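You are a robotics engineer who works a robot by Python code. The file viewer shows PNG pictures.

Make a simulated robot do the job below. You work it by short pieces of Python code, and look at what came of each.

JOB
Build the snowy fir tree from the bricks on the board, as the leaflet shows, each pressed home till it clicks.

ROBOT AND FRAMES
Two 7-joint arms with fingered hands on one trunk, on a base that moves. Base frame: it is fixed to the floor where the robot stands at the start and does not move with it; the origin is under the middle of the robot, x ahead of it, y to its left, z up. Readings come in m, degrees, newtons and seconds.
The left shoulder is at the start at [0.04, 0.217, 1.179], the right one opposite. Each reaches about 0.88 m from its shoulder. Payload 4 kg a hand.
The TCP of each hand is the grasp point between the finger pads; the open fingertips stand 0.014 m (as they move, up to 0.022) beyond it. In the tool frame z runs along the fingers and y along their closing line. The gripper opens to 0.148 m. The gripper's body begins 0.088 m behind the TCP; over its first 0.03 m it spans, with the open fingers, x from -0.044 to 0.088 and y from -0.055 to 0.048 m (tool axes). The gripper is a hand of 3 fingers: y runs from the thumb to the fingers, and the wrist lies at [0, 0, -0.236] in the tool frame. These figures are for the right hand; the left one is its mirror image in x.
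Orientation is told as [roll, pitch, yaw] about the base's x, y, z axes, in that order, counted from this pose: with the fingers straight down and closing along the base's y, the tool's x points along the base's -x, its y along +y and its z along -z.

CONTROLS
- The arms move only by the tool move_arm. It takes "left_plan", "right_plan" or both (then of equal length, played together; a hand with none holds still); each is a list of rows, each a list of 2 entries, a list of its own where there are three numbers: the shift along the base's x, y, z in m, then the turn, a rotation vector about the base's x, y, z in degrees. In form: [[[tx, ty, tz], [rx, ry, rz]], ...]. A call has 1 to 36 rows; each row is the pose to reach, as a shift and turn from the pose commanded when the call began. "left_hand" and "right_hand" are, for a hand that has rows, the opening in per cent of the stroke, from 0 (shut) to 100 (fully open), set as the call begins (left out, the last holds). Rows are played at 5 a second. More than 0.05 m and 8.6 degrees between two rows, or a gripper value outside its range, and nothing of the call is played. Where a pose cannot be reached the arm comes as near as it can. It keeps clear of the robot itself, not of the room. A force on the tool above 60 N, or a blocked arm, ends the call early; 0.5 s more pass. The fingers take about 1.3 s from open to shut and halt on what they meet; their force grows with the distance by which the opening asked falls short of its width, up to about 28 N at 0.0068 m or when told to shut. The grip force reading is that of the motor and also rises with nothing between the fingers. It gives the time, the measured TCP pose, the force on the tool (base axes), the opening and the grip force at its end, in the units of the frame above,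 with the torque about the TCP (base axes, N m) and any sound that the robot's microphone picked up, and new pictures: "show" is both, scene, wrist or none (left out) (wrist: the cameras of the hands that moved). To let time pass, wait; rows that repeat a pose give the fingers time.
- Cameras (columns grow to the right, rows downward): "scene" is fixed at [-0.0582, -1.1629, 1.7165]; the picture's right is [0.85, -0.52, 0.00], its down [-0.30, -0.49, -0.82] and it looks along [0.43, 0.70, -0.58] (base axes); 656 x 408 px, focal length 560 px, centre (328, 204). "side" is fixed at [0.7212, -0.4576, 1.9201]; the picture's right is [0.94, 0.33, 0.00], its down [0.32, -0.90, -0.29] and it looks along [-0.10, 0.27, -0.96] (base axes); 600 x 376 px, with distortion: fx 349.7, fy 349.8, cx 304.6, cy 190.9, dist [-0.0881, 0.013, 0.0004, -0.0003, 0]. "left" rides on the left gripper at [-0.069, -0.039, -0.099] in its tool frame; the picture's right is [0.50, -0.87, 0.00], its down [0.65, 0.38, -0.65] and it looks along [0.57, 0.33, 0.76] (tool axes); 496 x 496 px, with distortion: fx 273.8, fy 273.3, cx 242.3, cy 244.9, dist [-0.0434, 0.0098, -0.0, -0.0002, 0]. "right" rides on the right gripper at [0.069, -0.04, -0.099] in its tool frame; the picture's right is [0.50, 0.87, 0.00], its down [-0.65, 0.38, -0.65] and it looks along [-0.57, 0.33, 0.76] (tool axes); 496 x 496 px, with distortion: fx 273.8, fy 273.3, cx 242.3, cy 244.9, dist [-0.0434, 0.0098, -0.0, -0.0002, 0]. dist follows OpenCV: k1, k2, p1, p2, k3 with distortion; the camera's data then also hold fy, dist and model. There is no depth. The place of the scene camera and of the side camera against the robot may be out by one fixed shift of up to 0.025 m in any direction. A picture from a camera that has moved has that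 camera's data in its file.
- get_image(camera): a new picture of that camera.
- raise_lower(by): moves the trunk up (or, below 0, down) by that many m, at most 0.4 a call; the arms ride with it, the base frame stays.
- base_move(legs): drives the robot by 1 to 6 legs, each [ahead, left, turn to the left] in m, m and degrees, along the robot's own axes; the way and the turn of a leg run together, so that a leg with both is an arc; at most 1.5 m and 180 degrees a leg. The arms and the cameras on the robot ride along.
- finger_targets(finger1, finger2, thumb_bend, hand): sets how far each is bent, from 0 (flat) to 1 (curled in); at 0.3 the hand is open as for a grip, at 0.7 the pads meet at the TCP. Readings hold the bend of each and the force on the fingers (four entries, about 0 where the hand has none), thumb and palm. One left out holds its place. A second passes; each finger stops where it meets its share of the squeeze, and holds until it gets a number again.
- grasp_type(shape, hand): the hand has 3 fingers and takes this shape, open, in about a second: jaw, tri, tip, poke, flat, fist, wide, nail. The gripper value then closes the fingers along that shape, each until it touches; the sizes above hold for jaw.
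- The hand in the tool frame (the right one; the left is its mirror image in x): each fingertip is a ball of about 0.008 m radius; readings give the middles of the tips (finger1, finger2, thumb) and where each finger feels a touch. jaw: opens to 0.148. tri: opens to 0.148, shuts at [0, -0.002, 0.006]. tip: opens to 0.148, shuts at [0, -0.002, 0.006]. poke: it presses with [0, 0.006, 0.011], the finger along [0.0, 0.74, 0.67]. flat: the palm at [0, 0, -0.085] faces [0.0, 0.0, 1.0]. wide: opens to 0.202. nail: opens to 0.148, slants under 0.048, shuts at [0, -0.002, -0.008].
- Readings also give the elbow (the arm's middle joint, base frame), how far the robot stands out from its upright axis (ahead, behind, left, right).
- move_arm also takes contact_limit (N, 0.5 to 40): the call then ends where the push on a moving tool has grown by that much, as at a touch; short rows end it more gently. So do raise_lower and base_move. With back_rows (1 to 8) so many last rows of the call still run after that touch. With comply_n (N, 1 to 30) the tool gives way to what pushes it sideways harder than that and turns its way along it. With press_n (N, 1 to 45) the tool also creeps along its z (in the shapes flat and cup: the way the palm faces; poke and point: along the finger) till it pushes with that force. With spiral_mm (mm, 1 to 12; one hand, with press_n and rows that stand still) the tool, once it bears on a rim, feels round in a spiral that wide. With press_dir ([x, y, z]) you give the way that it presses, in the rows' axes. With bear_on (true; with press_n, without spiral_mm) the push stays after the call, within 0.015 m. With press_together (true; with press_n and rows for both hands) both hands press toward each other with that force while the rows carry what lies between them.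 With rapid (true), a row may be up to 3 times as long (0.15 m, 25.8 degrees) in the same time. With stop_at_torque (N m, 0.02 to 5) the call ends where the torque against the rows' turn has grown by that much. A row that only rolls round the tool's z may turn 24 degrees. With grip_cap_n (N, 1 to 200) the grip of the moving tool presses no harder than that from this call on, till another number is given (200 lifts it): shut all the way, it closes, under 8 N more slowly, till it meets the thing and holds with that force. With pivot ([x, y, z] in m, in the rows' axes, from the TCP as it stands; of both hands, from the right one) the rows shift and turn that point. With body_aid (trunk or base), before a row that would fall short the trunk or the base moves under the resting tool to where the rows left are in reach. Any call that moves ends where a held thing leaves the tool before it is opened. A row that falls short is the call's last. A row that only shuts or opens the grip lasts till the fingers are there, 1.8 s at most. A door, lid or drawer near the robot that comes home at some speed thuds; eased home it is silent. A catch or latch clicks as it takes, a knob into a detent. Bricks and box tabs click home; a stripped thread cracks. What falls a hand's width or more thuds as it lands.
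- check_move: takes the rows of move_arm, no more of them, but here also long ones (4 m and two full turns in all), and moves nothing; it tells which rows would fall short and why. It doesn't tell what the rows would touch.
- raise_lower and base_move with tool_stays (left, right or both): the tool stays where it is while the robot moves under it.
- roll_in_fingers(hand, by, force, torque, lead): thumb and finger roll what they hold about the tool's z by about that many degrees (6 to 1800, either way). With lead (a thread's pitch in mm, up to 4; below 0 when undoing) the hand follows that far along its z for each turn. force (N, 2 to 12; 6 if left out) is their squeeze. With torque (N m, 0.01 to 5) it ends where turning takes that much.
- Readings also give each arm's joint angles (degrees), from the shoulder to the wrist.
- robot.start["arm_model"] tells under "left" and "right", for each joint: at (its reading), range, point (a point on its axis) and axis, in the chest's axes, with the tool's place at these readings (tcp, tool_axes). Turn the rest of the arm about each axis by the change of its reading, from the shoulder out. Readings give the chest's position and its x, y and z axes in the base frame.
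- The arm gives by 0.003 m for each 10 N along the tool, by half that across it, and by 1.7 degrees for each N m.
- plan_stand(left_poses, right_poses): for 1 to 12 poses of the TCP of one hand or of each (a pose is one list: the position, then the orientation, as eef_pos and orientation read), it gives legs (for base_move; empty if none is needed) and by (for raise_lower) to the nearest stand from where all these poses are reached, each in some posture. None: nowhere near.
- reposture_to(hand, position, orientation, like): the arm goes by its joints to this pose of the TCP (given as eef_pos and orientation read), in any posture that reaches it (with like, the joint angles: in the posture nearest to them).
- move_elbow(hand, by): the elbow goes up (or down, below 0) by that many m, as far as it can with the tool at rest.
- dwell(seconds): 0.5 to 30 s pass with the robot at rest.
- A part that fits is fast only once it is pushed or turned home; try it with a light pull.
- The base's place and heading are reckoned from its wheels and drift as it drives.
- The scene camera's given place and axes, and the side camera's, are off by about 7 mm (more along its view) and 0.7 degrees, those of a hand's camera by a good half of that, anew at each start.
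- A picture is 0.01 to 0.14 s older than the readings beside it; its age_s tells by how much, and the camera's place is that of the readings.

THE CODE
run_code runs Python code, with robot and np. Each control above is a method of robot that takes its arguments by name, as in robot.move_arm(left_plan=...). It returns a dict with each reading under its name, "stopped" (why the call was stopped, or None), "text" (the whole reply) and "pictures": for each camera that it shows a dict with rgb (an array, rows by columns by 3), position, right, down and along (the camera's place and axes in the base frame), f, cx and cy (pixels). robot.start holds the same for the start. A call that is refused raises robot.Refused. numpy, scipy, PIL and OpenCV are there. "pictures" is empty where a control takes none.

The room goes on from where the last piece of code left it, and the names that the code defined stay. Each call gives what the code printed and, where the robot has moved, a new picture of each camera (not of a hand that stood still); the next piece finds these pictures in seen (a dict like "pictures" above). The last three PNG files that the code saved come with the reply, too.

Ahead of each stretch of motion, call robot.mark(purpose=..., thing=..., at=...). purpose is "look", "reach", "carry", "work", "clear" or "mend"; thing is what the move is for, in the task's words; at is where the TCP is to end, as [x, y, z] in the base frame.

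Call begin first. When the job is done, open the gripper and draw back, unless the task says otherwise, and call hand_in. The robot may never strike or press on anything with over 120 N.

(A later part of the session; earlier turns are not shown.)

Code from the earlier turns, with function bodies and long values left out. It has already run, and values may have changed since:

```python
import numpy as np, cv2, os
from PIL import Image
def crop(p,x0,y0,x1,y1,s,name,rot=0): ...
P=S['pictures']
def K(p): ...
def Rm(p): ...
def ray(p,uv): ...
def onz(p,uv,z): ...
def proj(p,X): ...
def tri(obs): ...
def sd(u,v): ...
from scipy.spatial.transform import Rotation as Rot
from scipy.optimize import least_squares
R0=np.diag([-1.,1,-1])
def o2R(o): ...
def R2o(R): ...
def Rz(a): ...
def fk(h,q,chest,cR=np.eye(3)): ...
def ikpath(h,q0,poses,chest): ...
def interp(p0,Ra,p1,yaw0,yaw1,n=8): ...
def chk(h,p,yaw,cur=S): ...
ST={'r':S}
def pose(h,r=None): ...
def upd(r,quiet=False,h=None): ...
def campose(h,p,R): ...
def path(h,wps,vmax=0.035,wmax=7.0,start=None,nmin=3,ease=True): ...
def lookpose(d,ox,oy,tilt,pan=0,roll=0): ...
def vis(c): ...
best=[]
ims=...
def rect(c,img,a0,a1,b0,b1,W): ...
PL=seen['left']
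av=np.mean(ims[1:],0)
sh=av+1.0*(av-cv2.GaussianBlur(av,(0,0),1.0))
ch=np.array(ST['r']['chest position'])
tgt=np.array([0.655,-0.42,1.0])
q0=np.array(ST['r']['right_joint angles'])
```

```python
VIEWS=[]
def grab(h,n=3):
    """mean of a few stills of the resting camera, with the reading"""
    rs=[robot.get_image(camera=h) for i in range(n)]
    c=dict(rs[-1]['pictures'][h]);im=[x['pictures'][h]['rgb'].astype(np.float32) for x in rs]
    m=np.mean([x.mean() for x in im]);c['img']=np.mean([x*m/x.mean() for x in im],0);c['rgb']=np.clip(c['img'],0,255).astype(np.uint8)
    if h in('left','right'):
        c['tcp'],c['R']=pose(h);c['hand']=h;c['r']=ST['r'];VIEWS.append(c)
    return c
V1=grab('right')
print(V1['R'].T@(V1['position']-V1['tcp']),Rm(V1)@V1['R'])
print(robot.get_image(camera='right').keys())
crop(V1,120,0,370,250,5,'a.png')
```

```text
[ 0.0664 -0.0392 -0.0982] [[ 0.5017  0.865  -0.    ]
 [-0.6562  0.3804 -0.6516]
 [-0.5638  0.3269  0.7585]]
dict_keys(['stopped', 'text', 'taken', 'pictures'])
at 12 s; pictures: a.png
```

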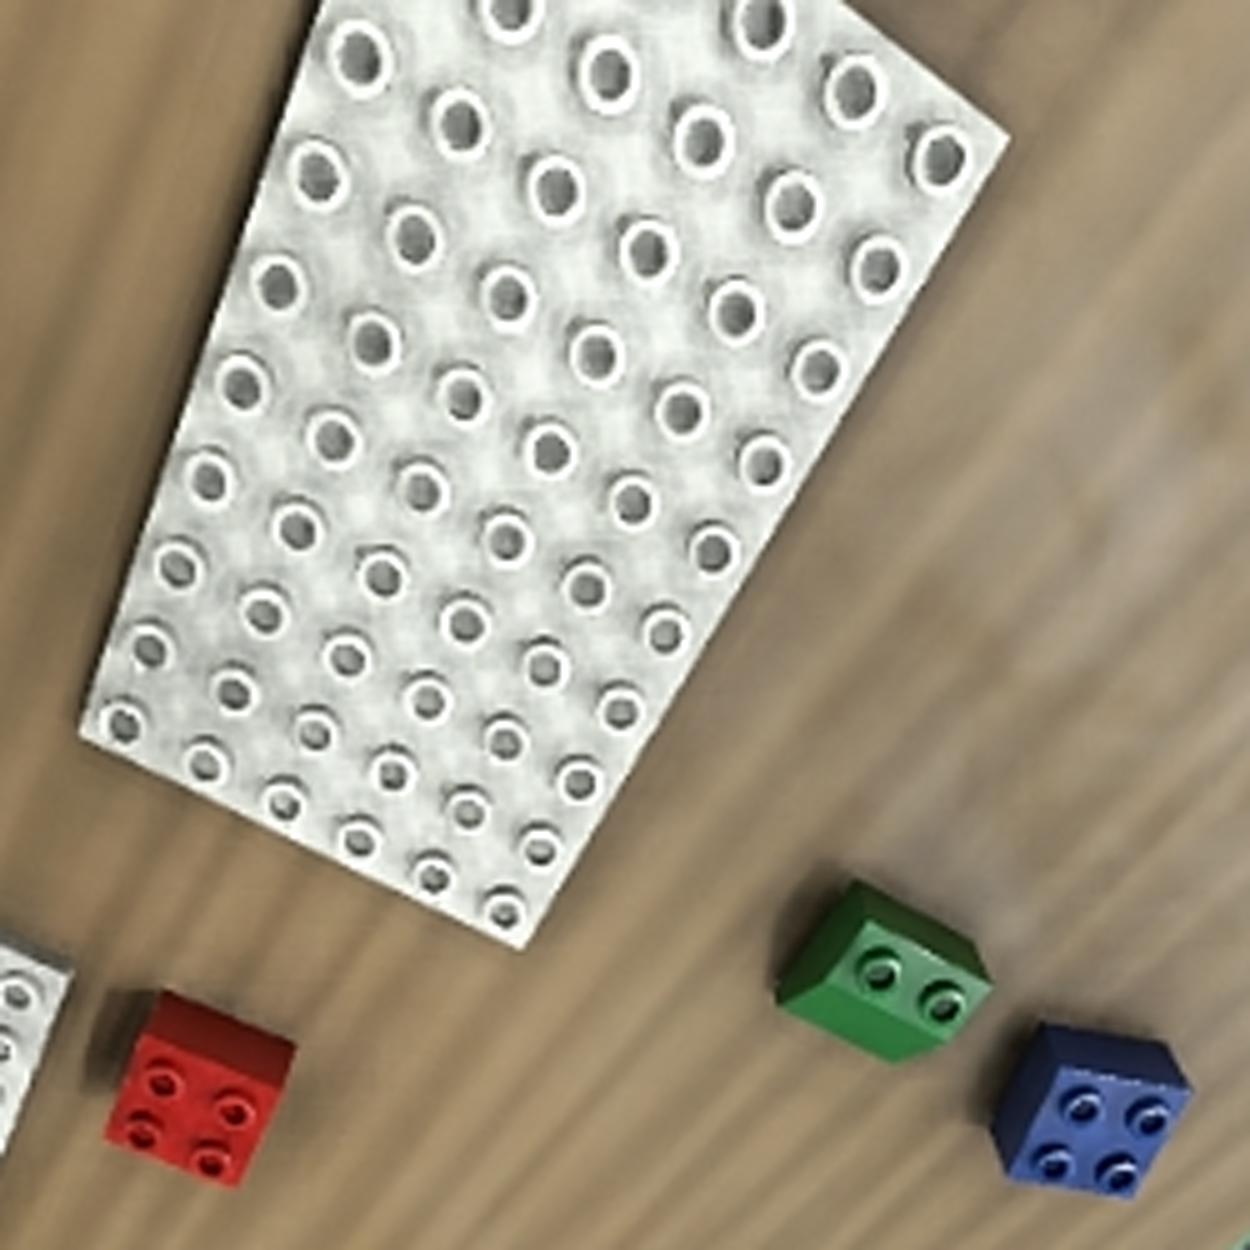

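```python
from scipy.ndimage import map_coordinates, gaussian_filter
from scipy.spatial import ConvexHull
D=dict(P=0.016,gap=0.0001,HB=0.0192,HP=0.0064,hs=0.0040,ro=0.0047,ri=0.0031,lip=0.0034)
KIND={'base':('p',10,6),'brown':('b',4,2),'g28':('p',8,2),'g24':('b',4,2),'w28':('p',8,2),'g22':('b',2,2),'w26':('p',6,2),'yellow':('r',2,2),'red22':('b',2,2),'blue22':('b',2,2),'pink':('b',2,2),'black':('s',2,2)}
for k in 'ABCDEF': KIND['slope'+k]=('s',2,2)
for k in ['red12a','red12b','orange','blue12']: KIND[k]=('p',1,2)
_mc={}
def model(name,D_=None):
    d=D_ or D;key=(KIND[name],tuple(d.values()))
    if key in _mc: return _mc[key]
    t,nx,ny=KIND[name];Pp=d['P'];a=nx*Pp/2-d['gap'];b=ny*Pp/2-d['gap'];H=d['HP'] if t=='p' else d['HB']
    studs=[((i-(nx-1)/2)*Pp,(j-(ny-1)/2)*Pp) for i in range(nx) for j in range(ny)]
    if t=='s':   # falls toward +x
        prof=[(-a,0),(a,0),(a,d['lip']),(0,H),(-a,H)];studs=[s for s in studs if s[0]<0]
    else: prof=[(-a,0),(a,0),(a,H),(-a,H)]
    pts=[];tan=[];typ=[]
    def seg(A,B,ty,n):
        A=np.array(A,float);B=np.array(B,float);L=np.linalg.norm(B-A)
        for s in np.linspace(0,1,n+2)[1:-1]: pts.append(A+(B-A)*s);tan.append((B-A)/L);typ.append(ty)
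    def circ(c,r_,z,ty,n):
        for th in (np.arange(n)+.5)*2*np.pi/n: pts.append([c[0]+r_*np.cos(th),c[1]+r_*np.sin(th),z]);tan.append([-np.sin(th),np.cos(th),0]);typ.append(ty)
    if t=='r':
        V=[(a*np.cos(q),a*np.sin(q),z) for q in np.arange(32)*np.pi/16 for z in(0,H)];circ((0,0),a,0,3,48);circ((0,0),a,H,0,48)
    else:
        V=[(x,y,z) for x,z in prof for y in(-b,b)]
        for i,(x,z) in enumerate(prof):
            x2,z2=prof[(i+1)%len(prof)]
            seg((x,-b,z),(x,b,z),3 if z==0 else 0,ny*7)
            n=int(round(np.hypot(x2-x,z2-z)/Pp*7)) if t=='s' else (nx*7 if z==z2 else (2 if t=='p' else 8))
            if t=='s': n=[14,1,10,7,8][i]
            for y in(-b,b): seg((x,y,z),(x2,y,z2),3 if z==z2==0 else 0,n)
    for s in studs: circ(s,d['ri'],H+d['hs'],1,10);circ(s,d['ro'],H+d['hs'],2,12)
    eq=np.unique(ConvexHull(np.array(V)).equations.round(7),axis=0)
    m=dict(pts=np.array(pts),tan=np.array(tan),typ=np.array(typ),eq=eq,studs=np.array(studs),H=H,V=np.array(V),d=dict(d))
    if len(_mc)>300:_mc.clear()
    _mc[key]=m;return m
def T_(x,y,z,yaw):
    T=np.eye(4);T[:3,:3]=Rz(yaw);T[:3,3]=x,y,z;return T
def ap(T,X): return np.asarray(X)@T[:3,:3].T+T[:3,3]
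def hidden(X,o,name,T,eps=0.00025):
    m=model(name);Ti=np.linalg.inv(T);Xl=ap(Ti,X);ol=ap(Ti,o);dv=ol-Xl
    n=m['eq'][:,:3];c=m['eq'][:,3]+eps
    num=-(Xl@n.T+c);den=dv@n.T
    with np.errstate(all='ignore'): t=num/den
    t0=np.where(den<0,t,-np.inf).max(1);t1=np.where(den>0,t,np.inf).min(1)
    h=(np.maximum(t0,0)<np.minimum(t1,1))
    for z in np.linspace(0.05,0.9,4)*m['d']['hs']+m['H']:
        with np.errstate(all='ignore'): t=(z-Xl[:,2])/dv[:,2]
        Q=Xl[:,:2]+dv[:,:2]*t[:,None]
        dd=np.linalg.norm(Q[:,None]-m['studs'][None],axis=2).min(1)
        h|=(t>0)&(t<1)&(dd<m['d']['ro']+0.0005)
    return h
def prep(c):
    if 'sm' not in c:
        im=c.get('img',c['rgb']).astype(np.float32);c['sm']=[gaussian_filter(im[...,i],0.5) for i in range(3)]
    return c['sm']
def visible(c,name,T,occ,mask,types=(0,1,2,3)):
    m=model(name);X=ap(T,m['pts']);o=np.array(c['position'])
    ok=np.isin(m['typ'],types)&((X-o)@np.array(c['along'])>0.03)
    cc=(X-o)@Rm(c).T;ok&=(np.abs(cc[:,:2]/cc[:,2:])<1.1).all(1)
    uv=proj(c,X);H,W=c['rgb'].shape[:2]
    ok&=(uv[:,0]>4)&(uv[:,0]<W-5)&(uv[:,1]>4)&(uv[:,1]<H-5)
    if mask is not None:
        u=np.clip(np.nan_to_num(uv),0,495).round().astype(int);ok&=mask[u[:,1],u[:,0]]==0
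    idx=np.where(ok)[0]
    if len(idx)==0: return idx
    h=hidden(X[idx],o,name,T)
    for n2,T2 in occ:
        if n2!=name: h|=hidden(X[idx],o,n2,T2,eps=0.00002)
    return idx[~h]
def search(c,name,T,idx,L):
    m=model(name);X=ap(T,m['pts'][idx]);uv=proj(c,X);tg=proj(c,X+m['tan'][idx]@T[:3,:3].T*1e-4)-uv
    tg/=np.linalg.norm(tg,axis=1,keepdims=True)+1e-12;nr=np.c_[tg[:,1],-tg[:,0]]
    s=np.arange(-L-1,L+1.01,0.25);pr=0
    for k in(-0.7,0,0.7):
        Q=uv[:,None]+nr[:,None]*s[None,:,None]+tg[:,None]*k
        pr=pr+np.stack([map_coordinates(ch_,[Q[...,1],Q[...,0]],order=1,mode='nearest') for ch_ in prep(c)],-1)/3
    g=pr[:,4:]-pr[:,:-4];s=s[2:-2];mag=np.linalg.norm(g,axis=2)
    ty=m['typ'][idx];st=(ty==1)|(ty==2)
    if st.any():
        rad=np.cross(m['tan'][idx],[0,0,1.])@T[:3,:3].T;sg=np.sign(((proj(c,X+rad*1e-4)-uv)*nr).sum(1))*np.where(ty==1,1,-1)
        mag[st]=np.maximum(0,g.sum(2)/1.732*sg[:,None])[st]
    pk=(mag[:,1:-1]>=mag[:,:-2])&(mag[:,1:-1]>mag[:,2:])
    sc=np.where(pk,np.sqrt(mag[:,1:-1])*np.exp(-0.5*(s[1:-1]/(0.7*L))**2),0);j=sc.argmax(1)+1;i=np.arange(len(j))
    a,b,cc=mag[i,j-1],mag[i,j],mag[i,j+1];off=s[j]+0.25*0.5*(a-cc)/np.minimum(a-2*b+cc,-1e-6)
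    w=np.clip((b-3)/15,0,1)*(sc.max(1)>0)*np.where(ty==3,0.6,1)
    return uv+nr*np.clip(off,-L-1,L+1)[:,None],nr,w
def dT(x,c0):
    T=np.eye(4);T[:3,:3]=Rot.from_rotvec(x[3:]).as_matrix();T[:3,3]=x[:3]+c0-T[:3,:3]@c0;return T
def fit(c,parts,free=(0,1,5),occ=(),mask=None,Ls=(6,4,3,2,1.5,1.5),prior=None,types=(0,1,2,3),verbose=True):
    """parts: [(name,T)] moved as one body. returns the correction dT and the matches"""
    c0=parts[0][1][:3,3].copy();x=np.zeros(6);free=list(free)
    for L in Ls:
        Dm=dT(x,c0);cur=[(n,Dm@T) for n,T in parts];M=[]
        for (n,T),(_,Tn) in zip(parts,cur):
            idx=visible(c,n,Tn,list(occ)+cur,mask,types)
            if len(idx): M.append((n,T,idx)+search(c,n,Tn,idx,L))
        X=np.vstack([ap(T,model(n)['pts'][i]) for n,T,i,*_ in M]);q,nr,w=[np.concatenate([m[k] for m in M]) for k in(3,4,5)]
        def f(z):
            y=x.copy();y[free]=z*1e-3;e=((proj(c,ap(dT(y,c0),X))-q)*nr).sum(1)*w
            fs=max(0.3,L/5);e=np.sign(e)*fs*np.sqrt(np.log1p((e/fs)**2))
            return e if prior is None else np.r_[e,y/np.array(prior)*0.6]
        o=least_squares(f,x[free]*1e3,x_scale='jac',diff_step=None);x[free]=o.x*1e-3
    Dm=dT(x,c0);e=((proj(c,ap(Dm,X))-q)*nr).sum(1);good=w>0.3
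    try: sdv=np.sqrt(np.diag(np.linalg.inv(o.jac.T@o.jac)))*0.5
    except Exception: sdv=np.full(len(free),np.nan)
    if verbose: print('fit',parts[0][0],'n',good.sum(),'/',len(w),'med %.2f'%np.median(abs(e[good])),'d mm',(x[:3]*1e3).round(2),'deg',np.degrees(x[3:]).round(2),'sd',sdv.round(2))
    return Dm,[(n,Dm@T,i,q_,n_,w_) for n,T,i,q_,n_,w_ in M]
def show(c,parts,name,occ=(),mask=None,box=None,size=1100,pad=15):
    uvs=[]
    for n,T in parts:
        idx=visible(c,n,T,list(occ)+list(parts),mask);uvs.append(proj(c,ap(T,model(n)['pts'][idx])))
    uv=np.vstack(uvs);H,W=c['rgb'].shape[:2]
    if box is None: box=[max(0,int(uv[:,0].min())-pad),max(0,int(uv[:,1].min())-pad),min(W,int(uv[:,0].max())+pad),min(H,int(uv[:,1].max())+pad)]
    x0,y0,x1,y1=box;s=size/max(x1-x0,y1-y0)
    im=cv2.resize(c['rgb'][y0:y1,x0:x1],None,fx=s,fy=s,interpolation=cv2.INTER_CUBIC)
    for u,v in uv: cv2.circle(im,(int(round(((u-x0+.5)*s-.5)*16)),int(round(((v-y0+.5)*s-.5)*16))),26,(255,0,255),-1,cv2.LINE_AA,4)
    if name: Image.fromarray(im).save(name)
    return im
def yawof(T): return np.degrees(np.arctan2(T[1,0],T[0,0]))
def pT(T): return '(%.4f %.4f %.4f) yaw %.2f tilt %s'%(*T[:3,3],yawof(T),np.degrees(T[:2,2]).round(2))
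# base plate by its corner studs
cu=lambda u,v:(120+(u+.5)/5-.5,(v+.5)/5-.5)
obj=np.array([[-.072,.04,.0104],[-.072,-.04,.0104],[.072,-.04,.0104],[.04,.04,.0104]]);img=np.array([cu(124,724),cu(505,913),cu(940,160),cu(360,58)])
def pnp(c,obj,img):
    k,d=K(c);ok,rv,tv=cv2.solvePnP(obj,img,k,d,flags=cv2.SOLVEPNP_IPPE);T=np.eye(4);T[:3,:3]=Rm(c).T@cv2.Rodrigues(rv)[0];T[:3,3]=Rm(c).T@tv[:,0]+c['position'];return T
T=pnp(V1,obj,img);print(pT(T))
Dm,M=fit(V1,[('base',T)],free=range(6),Ls=(2,1.5,1.5),types=(1,2));Tb=Dm@T;print(pT(Tb))
show(V1,[('base',Tb)],'a.png');
```

```text
(0.6876 -0.4258 0.8331) yaw -80.66 tilt [0.14 0.05]
fit base n 1171 / 1204 med 0.25 d mm [-0.13 -0.    0.86] deg [ 0.48 -0.21 -0.06] sd [0.04 0.04 0.15 2.58 3.49 0.55]
(0.6875 -0.4258 0.8339) yaw -80.72 tilt [-0.07 -0.44]
at 12 s; pictures: a.png
```

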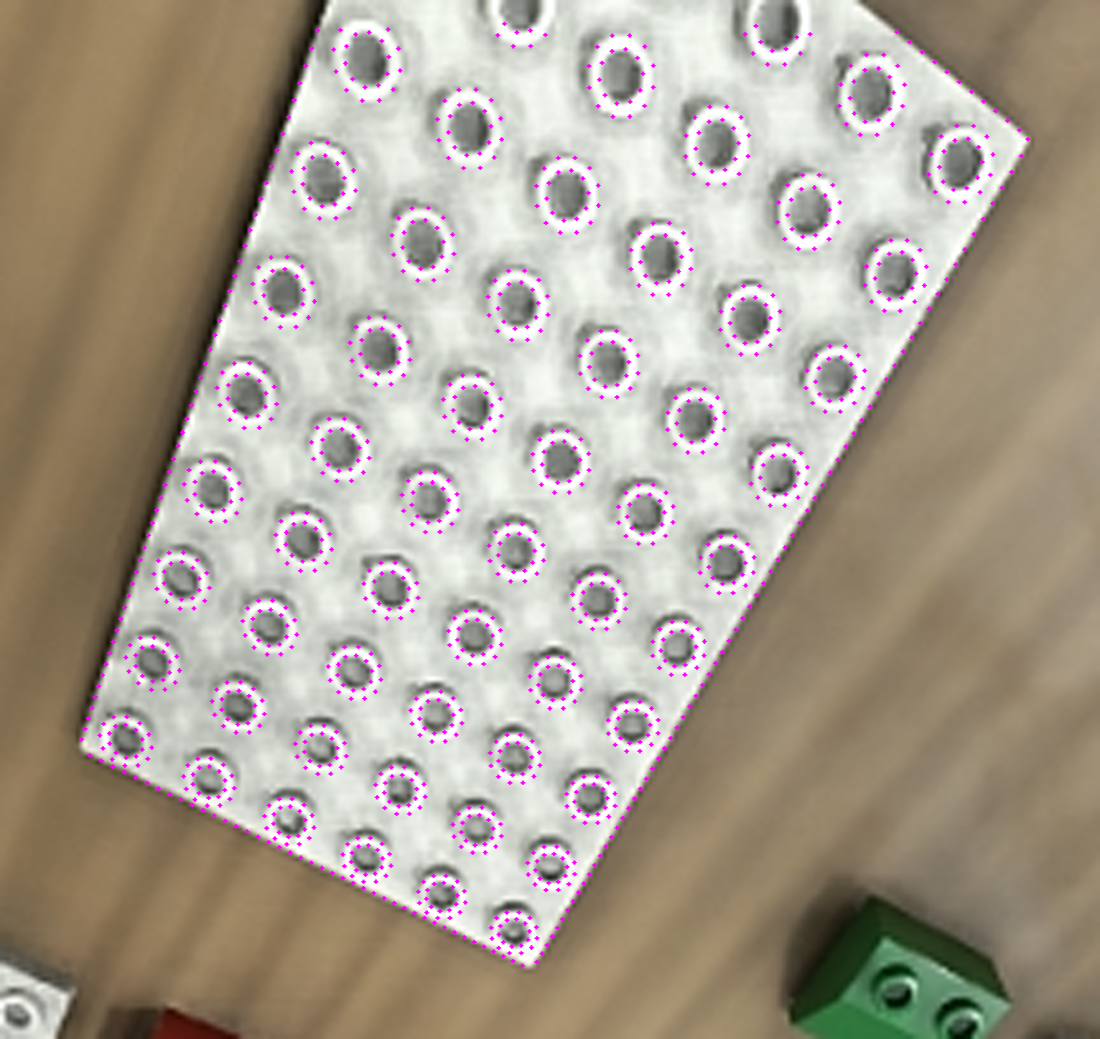

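```python
CMD={'right':(tgt.copy(),Rz(99)@R0),'left':lookpose(*best[0][3])}
def go(h,wps,hand=None,vmax=0.035,wmax=7.0,nmin=3,quiet=False,ease=True,hold=0,**kw):
    rows=path(h,wps,vmax,wmax,start=CMD[h],nmin=nmin,ease=ease);rows+=[rows[-1]]*hold
    a={h+'_plan':rows}
    if hand is not None: a[h+'_hand']=hand
    r=robot.move_arm(**a,**kw);upd(r,quiet,h)
    CMD[h]=(np.array(wps[-1][0],float),wps[-1][1])
    if r['stopped'] or 'press_n' in kw: 
        CMD[h]=(pose(h)[0],wps[-1][1])
    return r
RY=lambda a:Rz(a)@R0
def view(h,n=3):
    c=grab(h,n);c['cmd']=CMD[h];return c
V1['cmd']=CMD['right']
g=np.array([0.669,-0.4288,0.895])
robot.mark(purpose='reach',thing='the white 6x10 base plate',at=list(g))
r=go('right',[(g,RY(99.3))])
V2=view('right')
mkR=np.zeros((496,496),np.uint8)
for poly in [[(0,105),(25,92),(60,100),(82,130),(60,180),(56,250),(100,400),(110,470),(0,496)],[(404,135),(425,98),(465,92),(496,115),(496,496),(384,470),(384,420),(410,280),(434,225),(425,180)],[(224,306),(262,306),(272,445),(216,445)],[(0,480),(120,460),(230,436),(340,450),(496,480),(496,496),(0,496)]]:
    cv2.fillPoly(mkR,[np.array(poly)],1)
Dm,M=fit(V2,[('base',Tb)],free=range(6),mask=mkR,Ls=(8,6,4,2,1.5,1.5),types=(0,1,2));Tb2=Dm@Tb;print(pT(Tb2))
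show(V2,[('base',Tb2)],'a.png',mask=mkR);
print(V1['position'],V2['position'])
```

```text
time: 13.6
right_eef_pos: [0.6697, -0.4293, 0.8933]
right_orientation: [-0.1, 0.2, 99.4]
right_force: [-0.2, -0.5, 1.1]
right_ft_torque: [-0.01, 0.0, 0.0]
right_width: 0.148
right_grip_force: 0.1
right_bend: [0.3, 0.3, 0.3]
right_finger forces: [0.0, 0.0, 0.0, 0.0, 0.0, 0.0]
right_fingertips: [[0.0708, 0.0405, 0.0053], [-0.0716, 0.0409, 0.0062], [0.0, -0.0825, 0.0061]]
right_joint angles: [87.5, 36.5, -94.3, 70.5, -121.4, 100.8, -6.5]
right joints allow a turn about the tool's z of: [200.0, -170.0]
fit base n 1382 / 1467 med 0.26 d mm [0.47 1.3  0.77] deg [-0.12 -0.11 -0.12] sd [0.02 0.02 0.05 0.8  1.21 0.34]
(0.6880 -0.4245 0.8347) yaw -80.84 tilt [-0.18 -0.32]
[ 0.7044 -0.4806  1.0978] [ 0.719  -0.4883  0.9936]
at 14 s; pictures: scene, right, side, a.png
```

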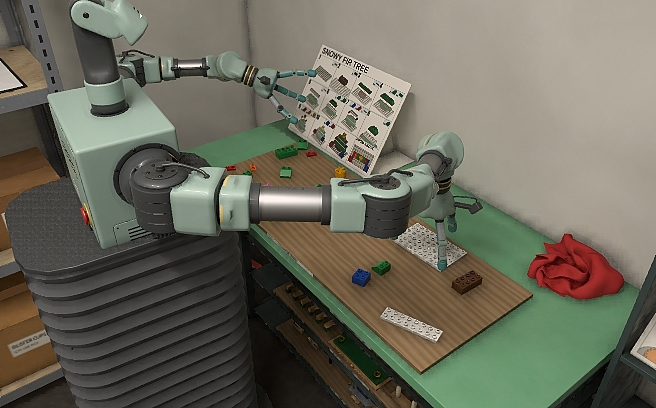

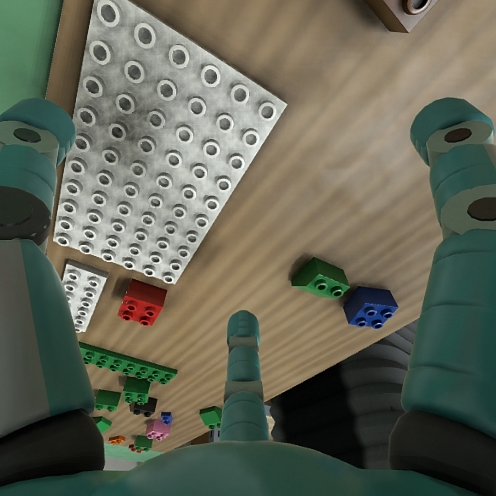

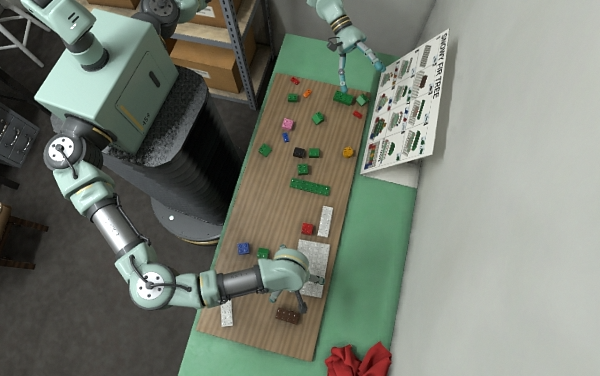

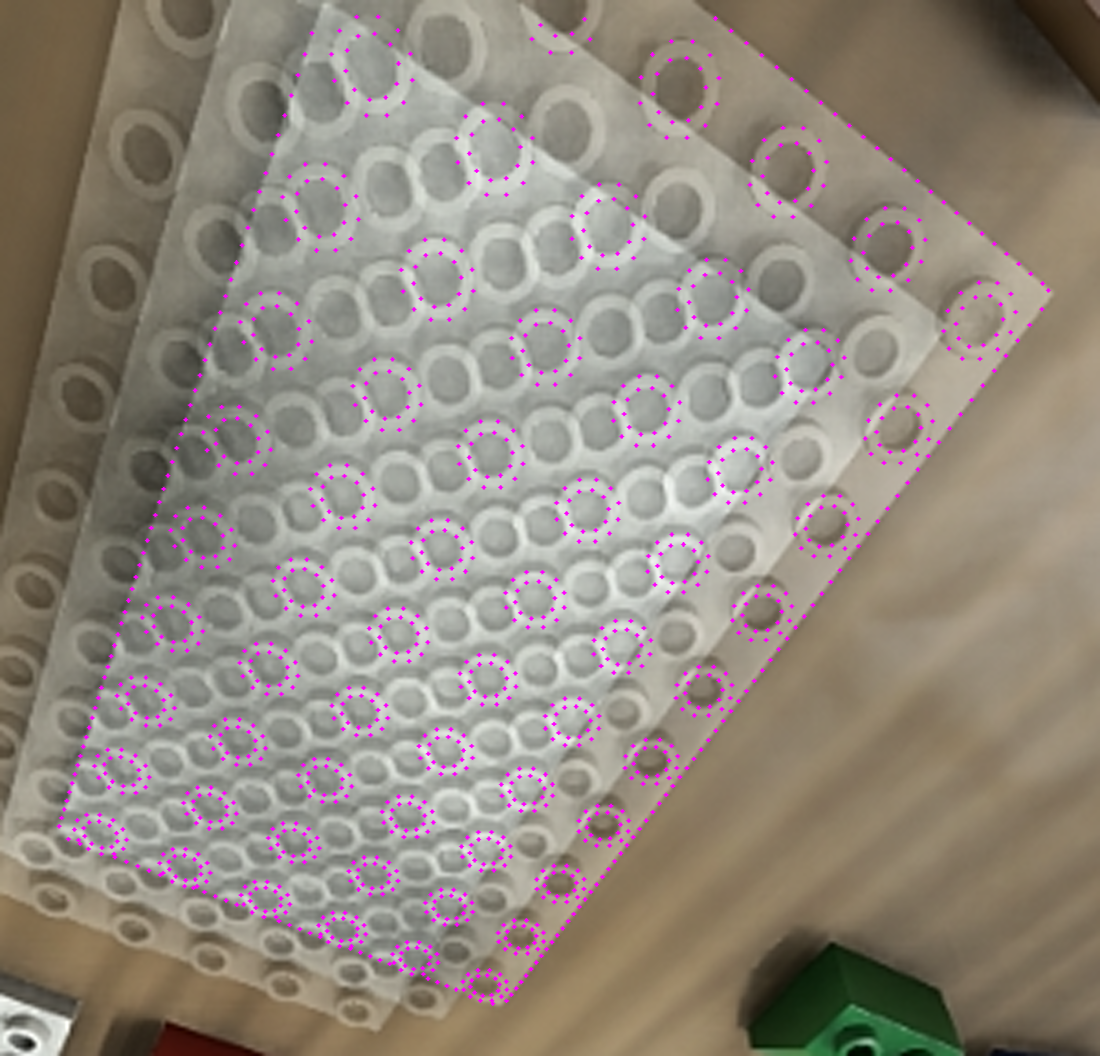

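```python
VIEWS.pop()
rs=[robot.get_image(camera='right') for i in range(4)]
print([x['text'] for x in rs])
ii=[x['pictures']['right']['rgb'].astype(np.float32) for x in rs];ii=[x/x.mean()*120 for x in ii]
print([float(np.abs(x-ii[-1]).mean()) for x in ii], float(np.abs(seen['right']['rgb']/seen['right']['rgb'].mean()*120-ii[-1]).mean()))
s2=robot.get_image(camera='side')['pictures']['side']
a=np.hstack([P['side']['rgb'][60:370,190:390],s2['rgb'][60:370,190:390]])
crop(a,0,0,400,310,3.5,'a.png')
crop(rs[-1]['pictures']['right'],0,0,496,496,2,'b.png')
```

```text
['taken', 'taken', 'taken', 'taken']
[1.1481544971466064, 1.0695031881332397, 1.0990674495697021, 0.0] 1.0946406016100405
at 14 s; pictures: a.png, b.png
```

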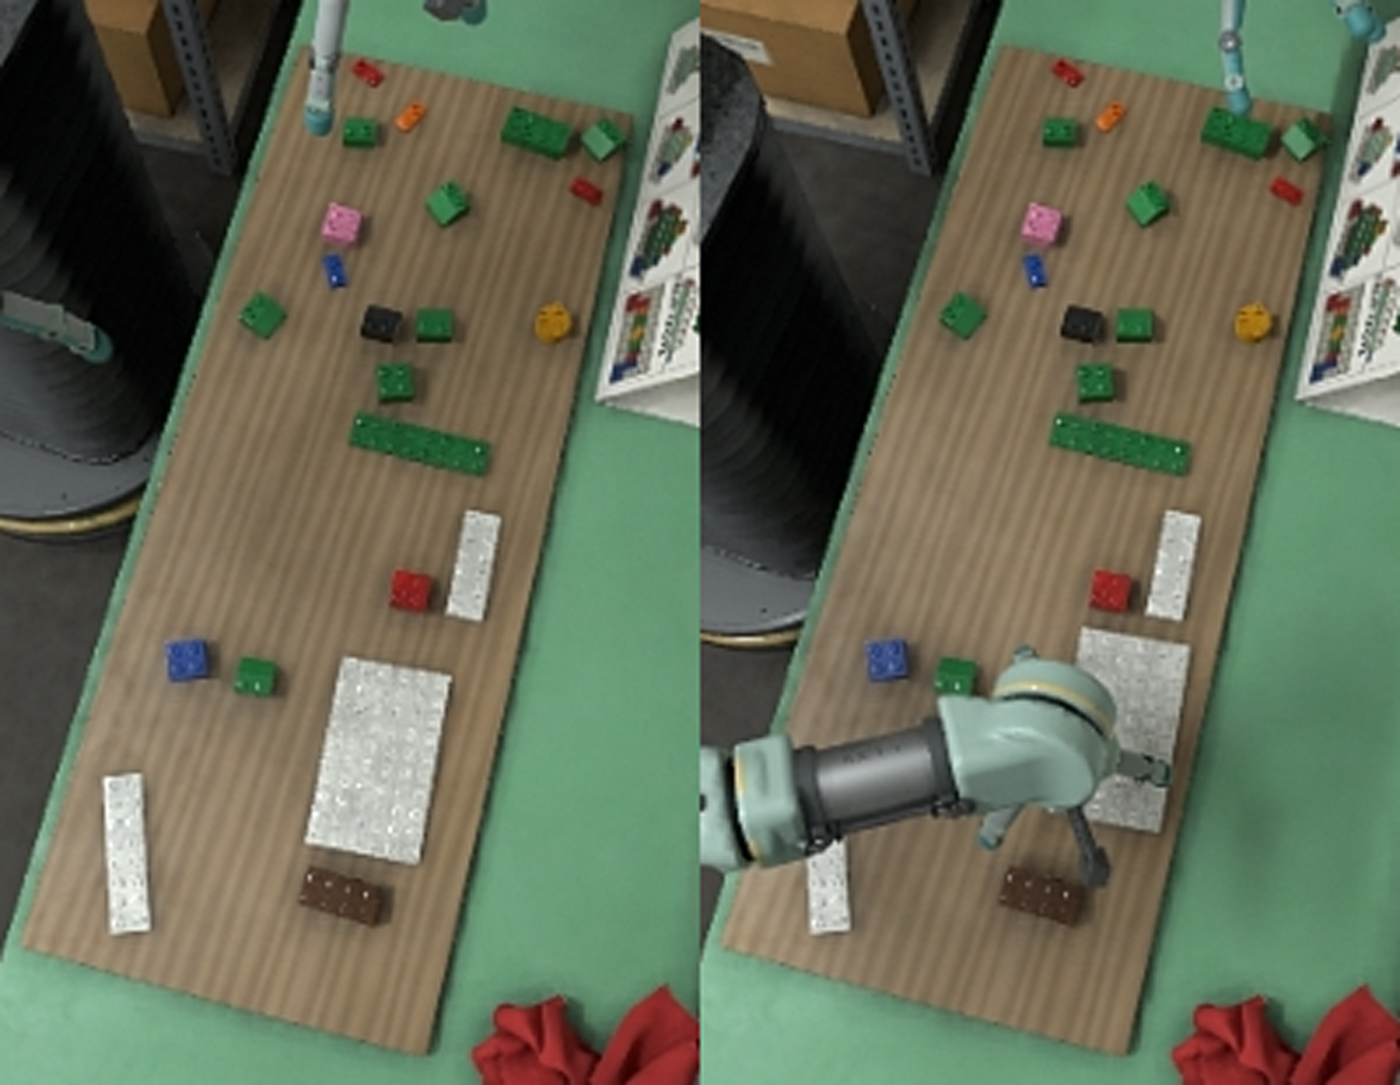

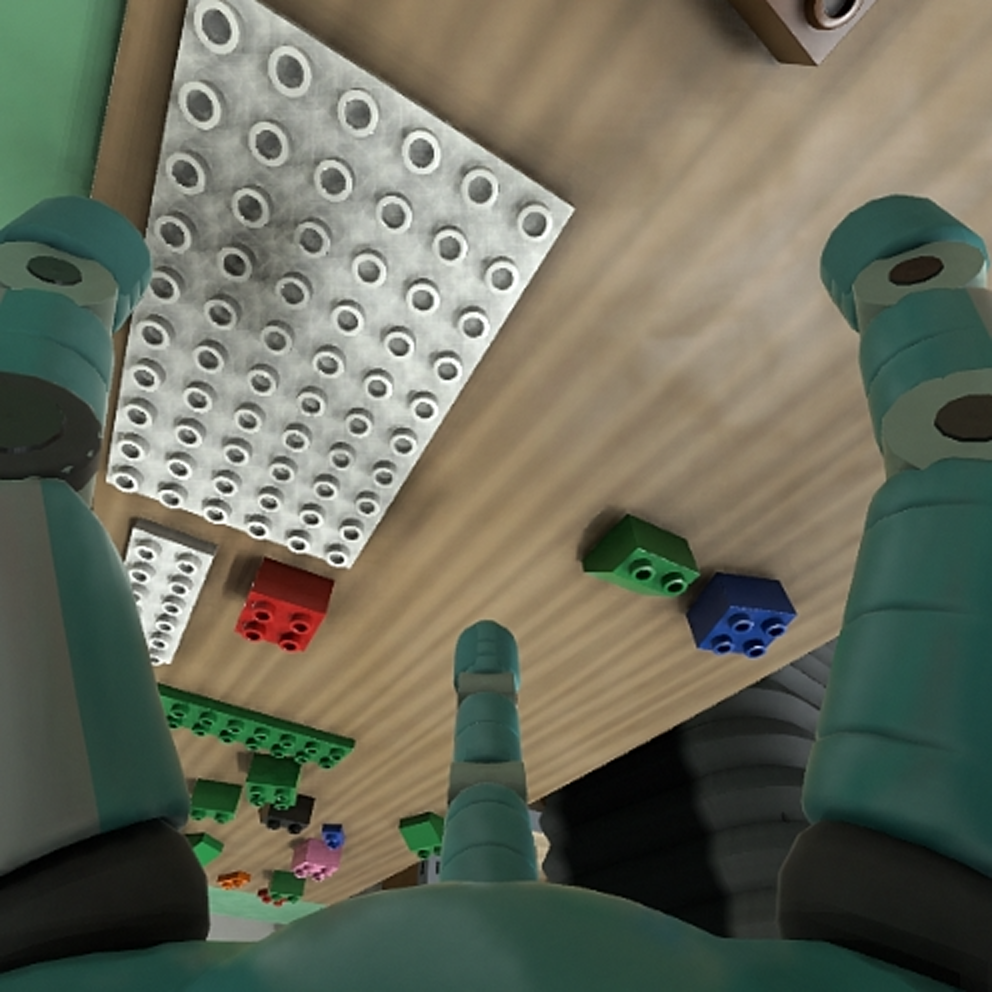

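```python
V2=view('right')
h2=lambda u,v:((u+.5)/2-.5,(v+.5)/2-.5)
obj=np.array([[-.072,.04,.0104],[-.072,-.04,.0104],[.072,-.04,.0104],[.072,.04,.0104]]);img=np.array([h2(126,479),h2(337,555),h2(536,221),h2(216,24)])
T=pnp(V2,obj,img)
Dm,M=fit(V2,[('base',T)],free=range(6),mask=mkR,Ls=(3,2,1.5,1.5),types=(0,1,2));Tb2=Dm@T;print(pT(Tb2))
ims_=[show(V2,[('base',Tb2)],None,mask=mkR,size=900)]
Image.fromarray(ims_[0]).save('a.png')
ZB=0.834
W={}
def init(c,name,uv,h,yaw,z=None):
    z=ZB if z is None else z
    X=onz(c,uv,z+h)[0];return T_(X[0],X[1],z,yaw)
def bestyaw(c,name,T0,yaws,mask=None,occ=(),Ls=(5,3,2,1.5),free=(0,1,5)):
    res=[]
    for y in yaws:
        T=T_(*T0[:3,3],y)
        try: Dm,M=fit(c,[(name,T)],mask=mask,occ=occ,Ls=Ls,verbose=False,free=free)
        except Exception as e: continue
        n,Tn,i,q,nr,w=M[0];e=((proj(c,ap(Tn,model(n)['pts'][i]))-q)*nr).sum(1)
        res.append(((w*np.exp(-(e/0.6)**2)).mean(),Tn))
    res.sort(key=lambda x:-x[0]);return res[0][1],res[0][0]
out=[]
for n,uv,ys in [('red22',cu(200,1100),range(0,90,15)),('blue22',cu(1095,1120),range(0,90,15)),('slopeF',cu(890,990),range(0,360,20))]:
    T,s=bestyaw(V1,n,init(V1,n,uv,0.015,0),ys);print(n,pT(T),s)
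    for V in(V1,V2):
        Dm,M=fit(V,[(n,T)],mask=mkR,free=(0,1,5),verbose=False);print('   ',pT(Dm@T));out.append(cv2.resize(show(V,[(n,Dm@T)],None,size=450,pad=6),(450,450)))
        Dm,M=fit(V,[(n,T)],mask=mkR,free=(0,1,2,5),verbose=False);print('     z free',pT(Dm@T))
    W[n]=T
Image.fromarray(np.vstack([np.hstack(out[0::2]),np.hstack(out[1::2])])).save('b.png')
```

```text
fit base n 1444 / 1460 med 0.23 d mm [-0.2   0.81  0.48] deg [0.41 0.43 0.03] sd [0.02 0.03 0.05 0.67 1.05 0.35]
(0.7126 -0.3889 0.8346) yaw -80.70 tilt [ 0.   -0.43]
red22 (0.6640 -0.2818 0.8340) yaw 10.58 tilt [0. 0.] 0.7117660618906544
    (0.6640 -0.2818 0.8340) yaw 10.57 tilt [0. 0.]
     z free (0.6636 -0.2798 0.8314) yaw 10.51 tilt [0. 0.]
    (0.6635 -0.2801 0.8340) yaw 10.48 tilt [0. 0.]
     z free (0.6634 -0.2797 0.8337) yaw 10.39 tilt [0. 0.]
blue22 (0.5027 -0.4050 0.8340) yaw 27.78 tilt [0. 0.] 0.5967836479694641
    (0.5027 -0.4050 0.8340) yaw 27.78 tilt [0. 0.]
     z free (0.4999 -0.4039 0.8304) yaw 27.68 tilt [0. 0.]
    (0.5007 -0.4040 0.8340) yaw 27.65 tilt [0. 0.]
     z free (0.4999 -0.4037 0.8335) yaw 27.58 tilt [0. 0.]
slopeF (0.5631 -0.3972 0.8340) yaw 101.12 tilt [0. 0.] 0.5292753526100775
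    (0.5631 -0.3972 0.8340) yaw 101.11 tilt [0. 0.]
     z free (0.5615 -0.3963 0.8309) yaw 101.03 tilt [0. 0.]
    (0.5619 -0.3965 0.8340) yaw 100.46 tilt [0. 0.]
     z free (0.5618 -0.3964 0.8339) yaw 100.44 tilt [0. 0.]
at 14 s; pictures: a.png, b.png
```

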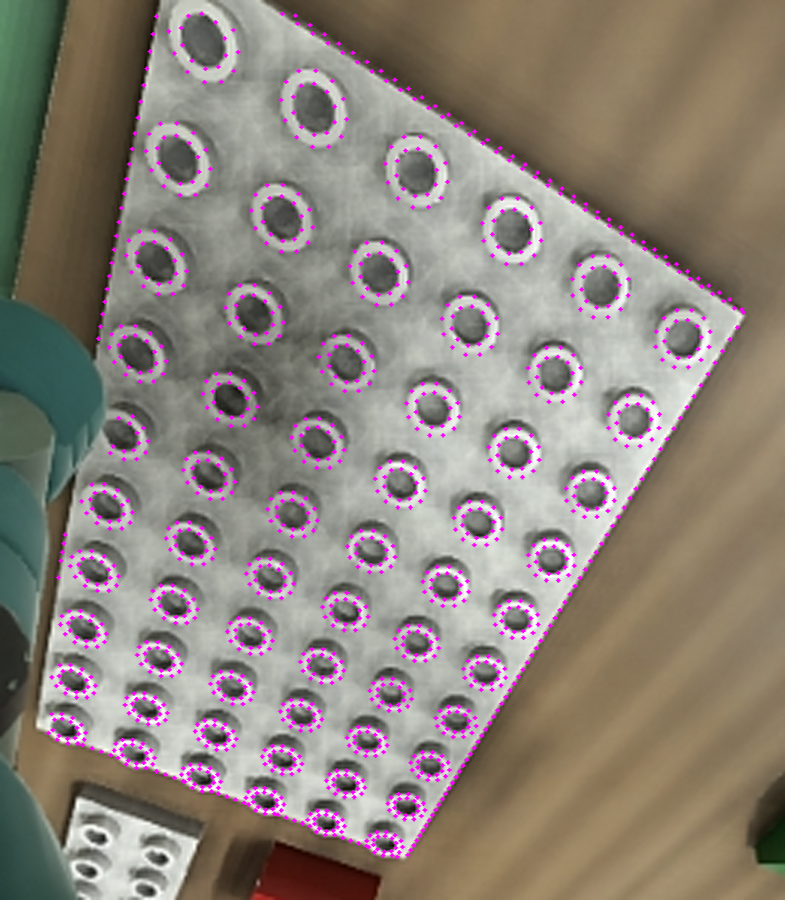

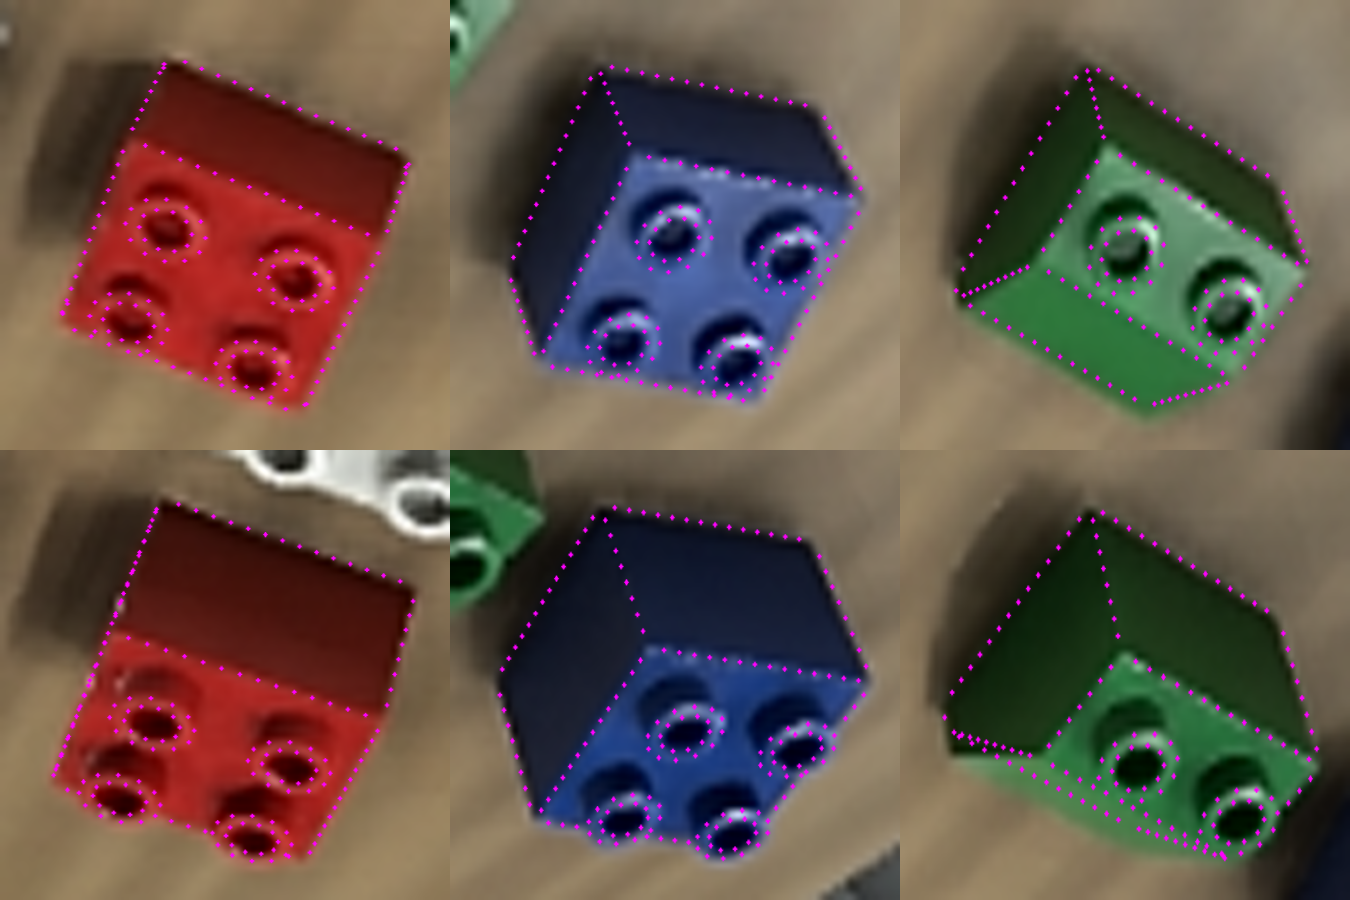

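```python
W['base']=T_(*Tb2[:3,3],yawof(Tb2))
T,s=bestyaw(V1,'w26',init(V1,'w26',(111,215),0.008,0),[-86,-82,-78]);print(pT(T),s);W['w26']=T
D['lip']=0.008
def fitdims(obs,keys,it=4,Ls=(3,2,1.5,1.5)):
    for L in Ls:
        Ms=[]
        for o in obs:
            c,n,T,mask,fr=o
            Dm,M=fit(c,[(n,T)],mask=mask,free=fr,Ls=(L,),verbose=False);o[2]=Dm@T;Ms.append(M[0])
        nf=[len(o[4]) for o in obs];ix=np.cumsum([len(keys)]+nf)
        def f(z):
            d=dict(D)
            for k,v in zip(keys,z): d[k]=D[k]+v*1e-3
            E=[]
            for j,(o,(n,T,i,q,nr,w)) in enumerate(zip(obs,Ms)):
                y=np.zeros(6);y[list(o[4])]=z[ix[j]:ix[j+1]]*1e-3
                e=((proj(o[0],ap(dT(y,T[:3,3])@T,model(n,d)['pts'][i]))-q)*nr).sum(1)*w
                E.append(e*min(1,np.sqrt(400/len(e))))
            return np.concatenate(E)
        r_=least_squares(f,np.zeros(ix[-1]),loss='cauchy',f_scale=0.4,x_scale='jac')
        for k,v in zip(keys,r_.x): D[k]=float(D[k]+v*1e-3)
        print({k:round(D[k]*1e3,2) for k in keys})
obs=[[V,n,W[n].copy(),mkR,(0,1,2,5)] for V in(V1,V2) for n in['red22','blue22','slopeF','w26']]+[[V1,'base',Tb.copy(),mkR,range(6)],[V2,'base',Tb2.copy(),mkR,range(6)]]
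fitdims(obs,['gap','HB','HP','hs','ro','ri','lip'])
for o in obs: print(o[1],pT(o[2]))
out=[cv2.resize(show(o[0],[(o[1],o[2])],None,mask=mkR,size=400,pad=6),(400,400)) for o in obs[:8]]
Image.fromarray(np.vstack([np.hstack(out[:4]),np.hstack(out[4:])])).save('b.png')
```

```text
(0.7100 -0.2438 0.8340) yaw -82.10 tilt [0. 0.] 0.42490611902186726
{'gap': 0.23, 'HB': 18.85, 'HP': 2.28, 'hs': 4.27, 'ro': 4.58, 'ri': 2.89, 'lip': 7.03}
{'gap': 0.21, 'HB': 18.83, 'HP': 0.07, 'hs': 4.29, 'ro': 4.5, 'ri': 2.78, 'lip': 6.94}
{'gap': 0.2, 'HB': 18.82, 'HP': 0.01, 'hs': 4.35, 'ro': 4.55, 'ri': 2.82, 'lip': 6.95}
{'gap': 0.26, 'HB': 18.75, 'HP': 0.12, 'hs': 4.42, 'ro': 4.59, 'ri': 2.82, 'lip': 6.98}
red22 (0.6639 -0.2812 0.8334) yaw 10.46 tilt [0. 0.]
blue22 (0.5013 -0.4045 0.8323) yaw 27.78 tilt [0. 0.]
slopeF (0.5621 -0.3967 0.8319) yaw 100.42 tilt [0. 0.]
w26 (0.7102 -0.2494 0.8439) yaw -82.07 tilt [0. 0.]
red22 (0.6637 -0.2808 0.8346) yaw 10.25 tilt [0. 0.]
blue22 (0.5014 -0.4044 0.8347) yaw 27.55 tilt [0. 0.]
slopeF (0.5626 -0.3969 0.8348) yaw 100.08 tilt [0. 0.]
w26 (0.7115 -0.2563 0.8424) yaw -82.05 tilt [0. 0.]
base (0.6875 -0.4259 0.8401) yaw -80.73 tilt [-0.24 -0.31]
base (0.7120 -0.3893 0.8371) yaw -80.13 tilt [1.71 3.15]
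at 14 s; pictures: b.png
```

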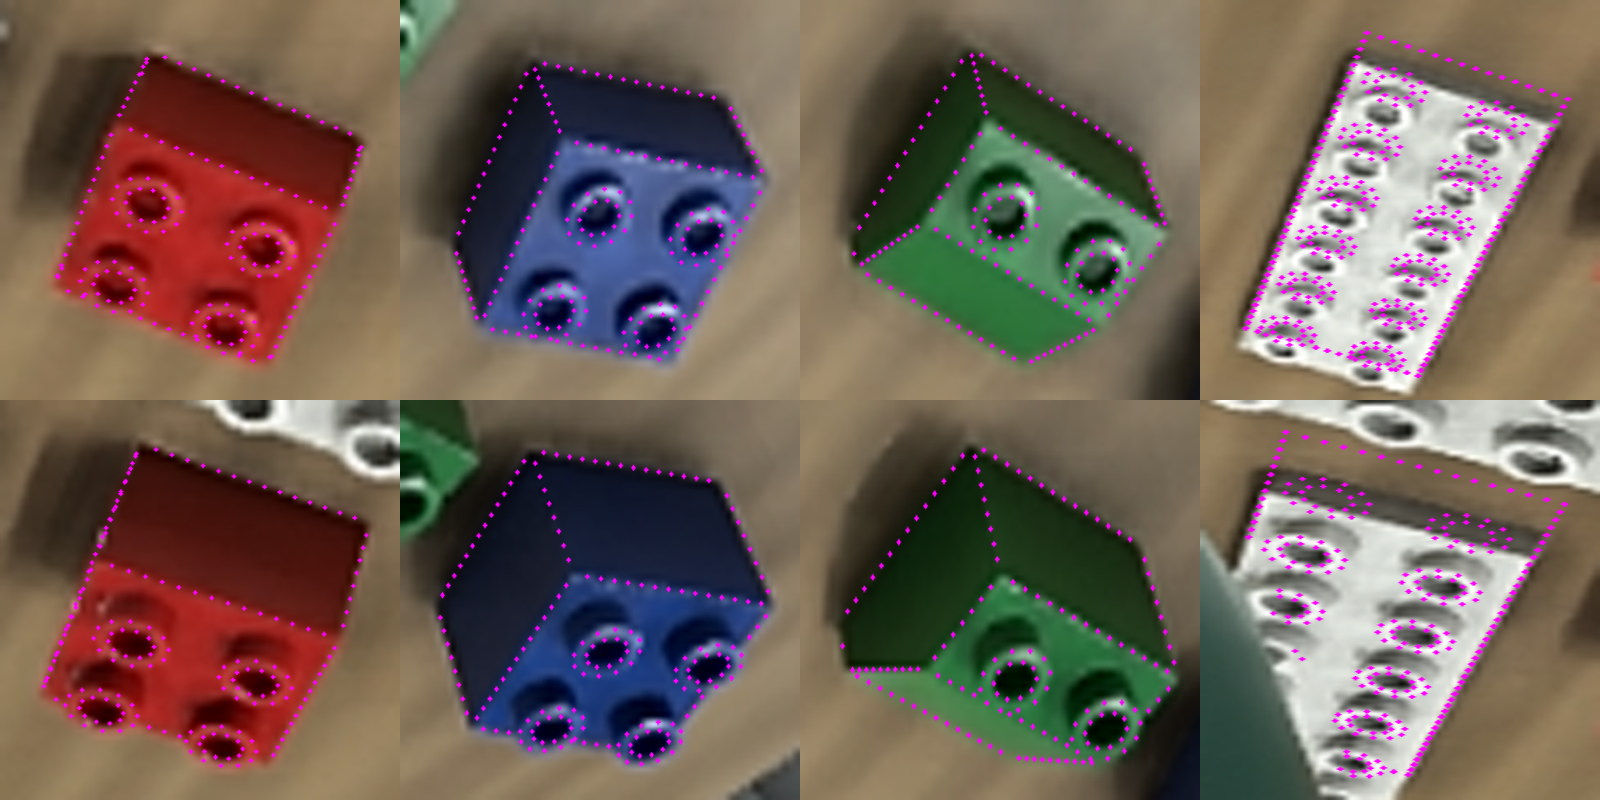

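```python
D.update(HP=0.0064,HB=0.0192,gap=0.0002,lip=0.007,hs=0.0044,ro=0.0046,ri=0.0029)
def gradmaps(c):
    if 'gm' not in c:
        im=c.get('img',c['rgb']).astype(np.float32)
        c['gm']=(np.stack([gaussian_filter(im[...,i],0.9,order=(0,1)) for i in range(3)],-1),np.stack([gaussian_filter(im[...,i],0.9,order=(1,0)) for i in range(3)],-1))
    return c['gm']
def coarse(c,parts,rad,yaws,mask=None,occ=(),step=None,top=4):
    gx,gy=gradmaps(c);c0=parts[0][1][:3,3];res=[]
    step=step or max(0.0007,np.linalg.norm(c0-c['position'])/274*1.3)
    g=np.arange(-rad,rad+1e-9,step);off=np.array([(a,b,0) for a in g for b in g]);H,Wd=gx.shape[:2]
    for y in yaws:
        Dm=dT(np.r_[0,0,0,0,0,np.radians(y)],c0);cur=[(n,Dm@T) for n,T in parts];X=[];Tg=[];wt=[]
        for n,T in cur:
            m=model(n);i=visible(c,n,T,list(occ)+cur,mask);X.append(ap(T,m['pts'][i]));Tg.append(m['tan'][i]@T[:3,:3].T);wt.append(np.where(np.isin(m['typ'][i],(1,2)),0.4,1))
        X=np.vstack(X);Tg=np.vstack(Tg);wt=np.concatenate(wt)
        if len(X)<10: continue
        if len(X)>500: k=np.random.default_rng(0).choice(len(X),500,replace=False);X,Tg,wt=X[k],Tg[k],wt[k]
        tg=proj(c,X+Tg*1e-4)-proj(c,X);tg/=np.linalg.norm(tg,axis=1,keepdims=True)+1e-12
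        uv=np.round(proj(c,(X[None]+off[:,None]))).astype(int).reshape(len(off),-1,2);u=np.clip(uv[...,0],0,Wd-1);v=np.clip(uv[...,1],0,H-1)
        a=np.linalg.norm(gx[v,u]*tg[None,:,1,None]-gy[v,u]*tg[None,:,0,None],axis=2);b=np.linalg.norm(gx[v,u]*tg[None,:,0,None]+gy[v,u]*tg[None,:,1,None],axis=2)
        s=((np.sqrt(a)-0.6*np.sqrt(b))*wt).sum(1)/wt.sum();j=s.argmax()
        res.append((s[j],dT(np.r_[off[j],0,0,np.radians(y)],c0)))
    res.sort(key=lambda x:-x[0]);return res[0][1],res[0][0]
def locate(c,name,T0,rad=0.012,yaws=(0,),mask=None,occ=(),free=(0,1,5),verbose=True):
    Dm,s=coarse(c,[(name,T0)],rad,yaws,mask,occ);T=Dm@T0
    Dm,M=fit(c,[(name,T)],mask=mask,occ=occ,free=free,Ls=(2.5,2,1.5,1.5),verbose=verbose);return Dm@T
W['w26']=locate(V1,'w26',W['w26'],0.014,mask=mkR);print(pT(W['w26']))
obs=[[V,n,W[n].copy(),mkR,(0,1,2,5)] for V in(V1,V2) for n in['red22','blue22','slopeF','w26']]+[[V1,'base',Tb.copy(),mkR,range(6)],[V2,'base',Tb2.copy(),mkR,range(6)]]
fitdims(obs,['gap','HB','HP','hs','ro','ri','lip'],Ls=(2,1.5,1.5))
for o in obs: print(o[1],pT(o[2]))
out=[cv2.resize(show(o[0],[(o[1],o[2])],None,mask=mkR,size=400,pad=6),(400,400)) for o in obs[:8]]
Image.fromarray(np.vstack([np.hstack(out[:4]),np.hstack(out[4:])])).save('b.png')
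```

```text
fit w26 n 400 / 431 med 0.24 d mm [-0.21  0.51  0.  ] deg [0.  0.  0.1] sd [0.05 0.08 1.82]
(0.7092 -0.2388 0.8340) yaw -82.00 tilt [0. 0.]
{'gap': 0.24, 'HB': 18.81, 'HP': 5.98, 'hs': 4.29, 'ro': 4.59, 'ri': 2.84, 'lip': 6.96}
{'gap': 0.24, 'HB': 18.83, 'HP': 6.02, 'hs': 4.27, 'ro': 4.58, 'ri': 2.84, 'lip': 6.92}
{'gap': 0.25, 'HB': 18.83, 'HP': 5.98, 'hs': 4.27, 'ro': 4.59, 'ri': 2.84, 'lip': 6.95}
red22 (0.6640 -0.2817 0.8340) yaw 10.48 tilt [0. 0.]
blue22 (0.5018 -0.4046 0.8330) yaw 27.77 tilt [0. 0.]
slopeF (0.5625 -0.3969 0.8326) yaw 100.42 tilt [0. 0.]
w26 (0.7092 -0.2407 0.8367) yaw -82.01 tilt [0. 0.]
red22 (0.6638 -0.2812 0.8349) yaw 10.16 tilt [0. 0.]
blue22 (0.5020 -0.4046 0.8351) yaw 27.53 tilt [0. 0.]
slopeF (0.5631 -0.3972 0.8352) yaw 100.06 tilt [0. 0.]
w26 (0.7094 -0.2411 0.8369) yaw -82.17 tilt [0. 0.]
base (0.6876 -0.4259 0.8342) yaw -80.73 tilt [-0.21 -0.29]
base (0.7126 -0.3891 0.8350) yaw -80.68 tilt [-0.02 -0.36]
at 14 s; pictures: b.png
```

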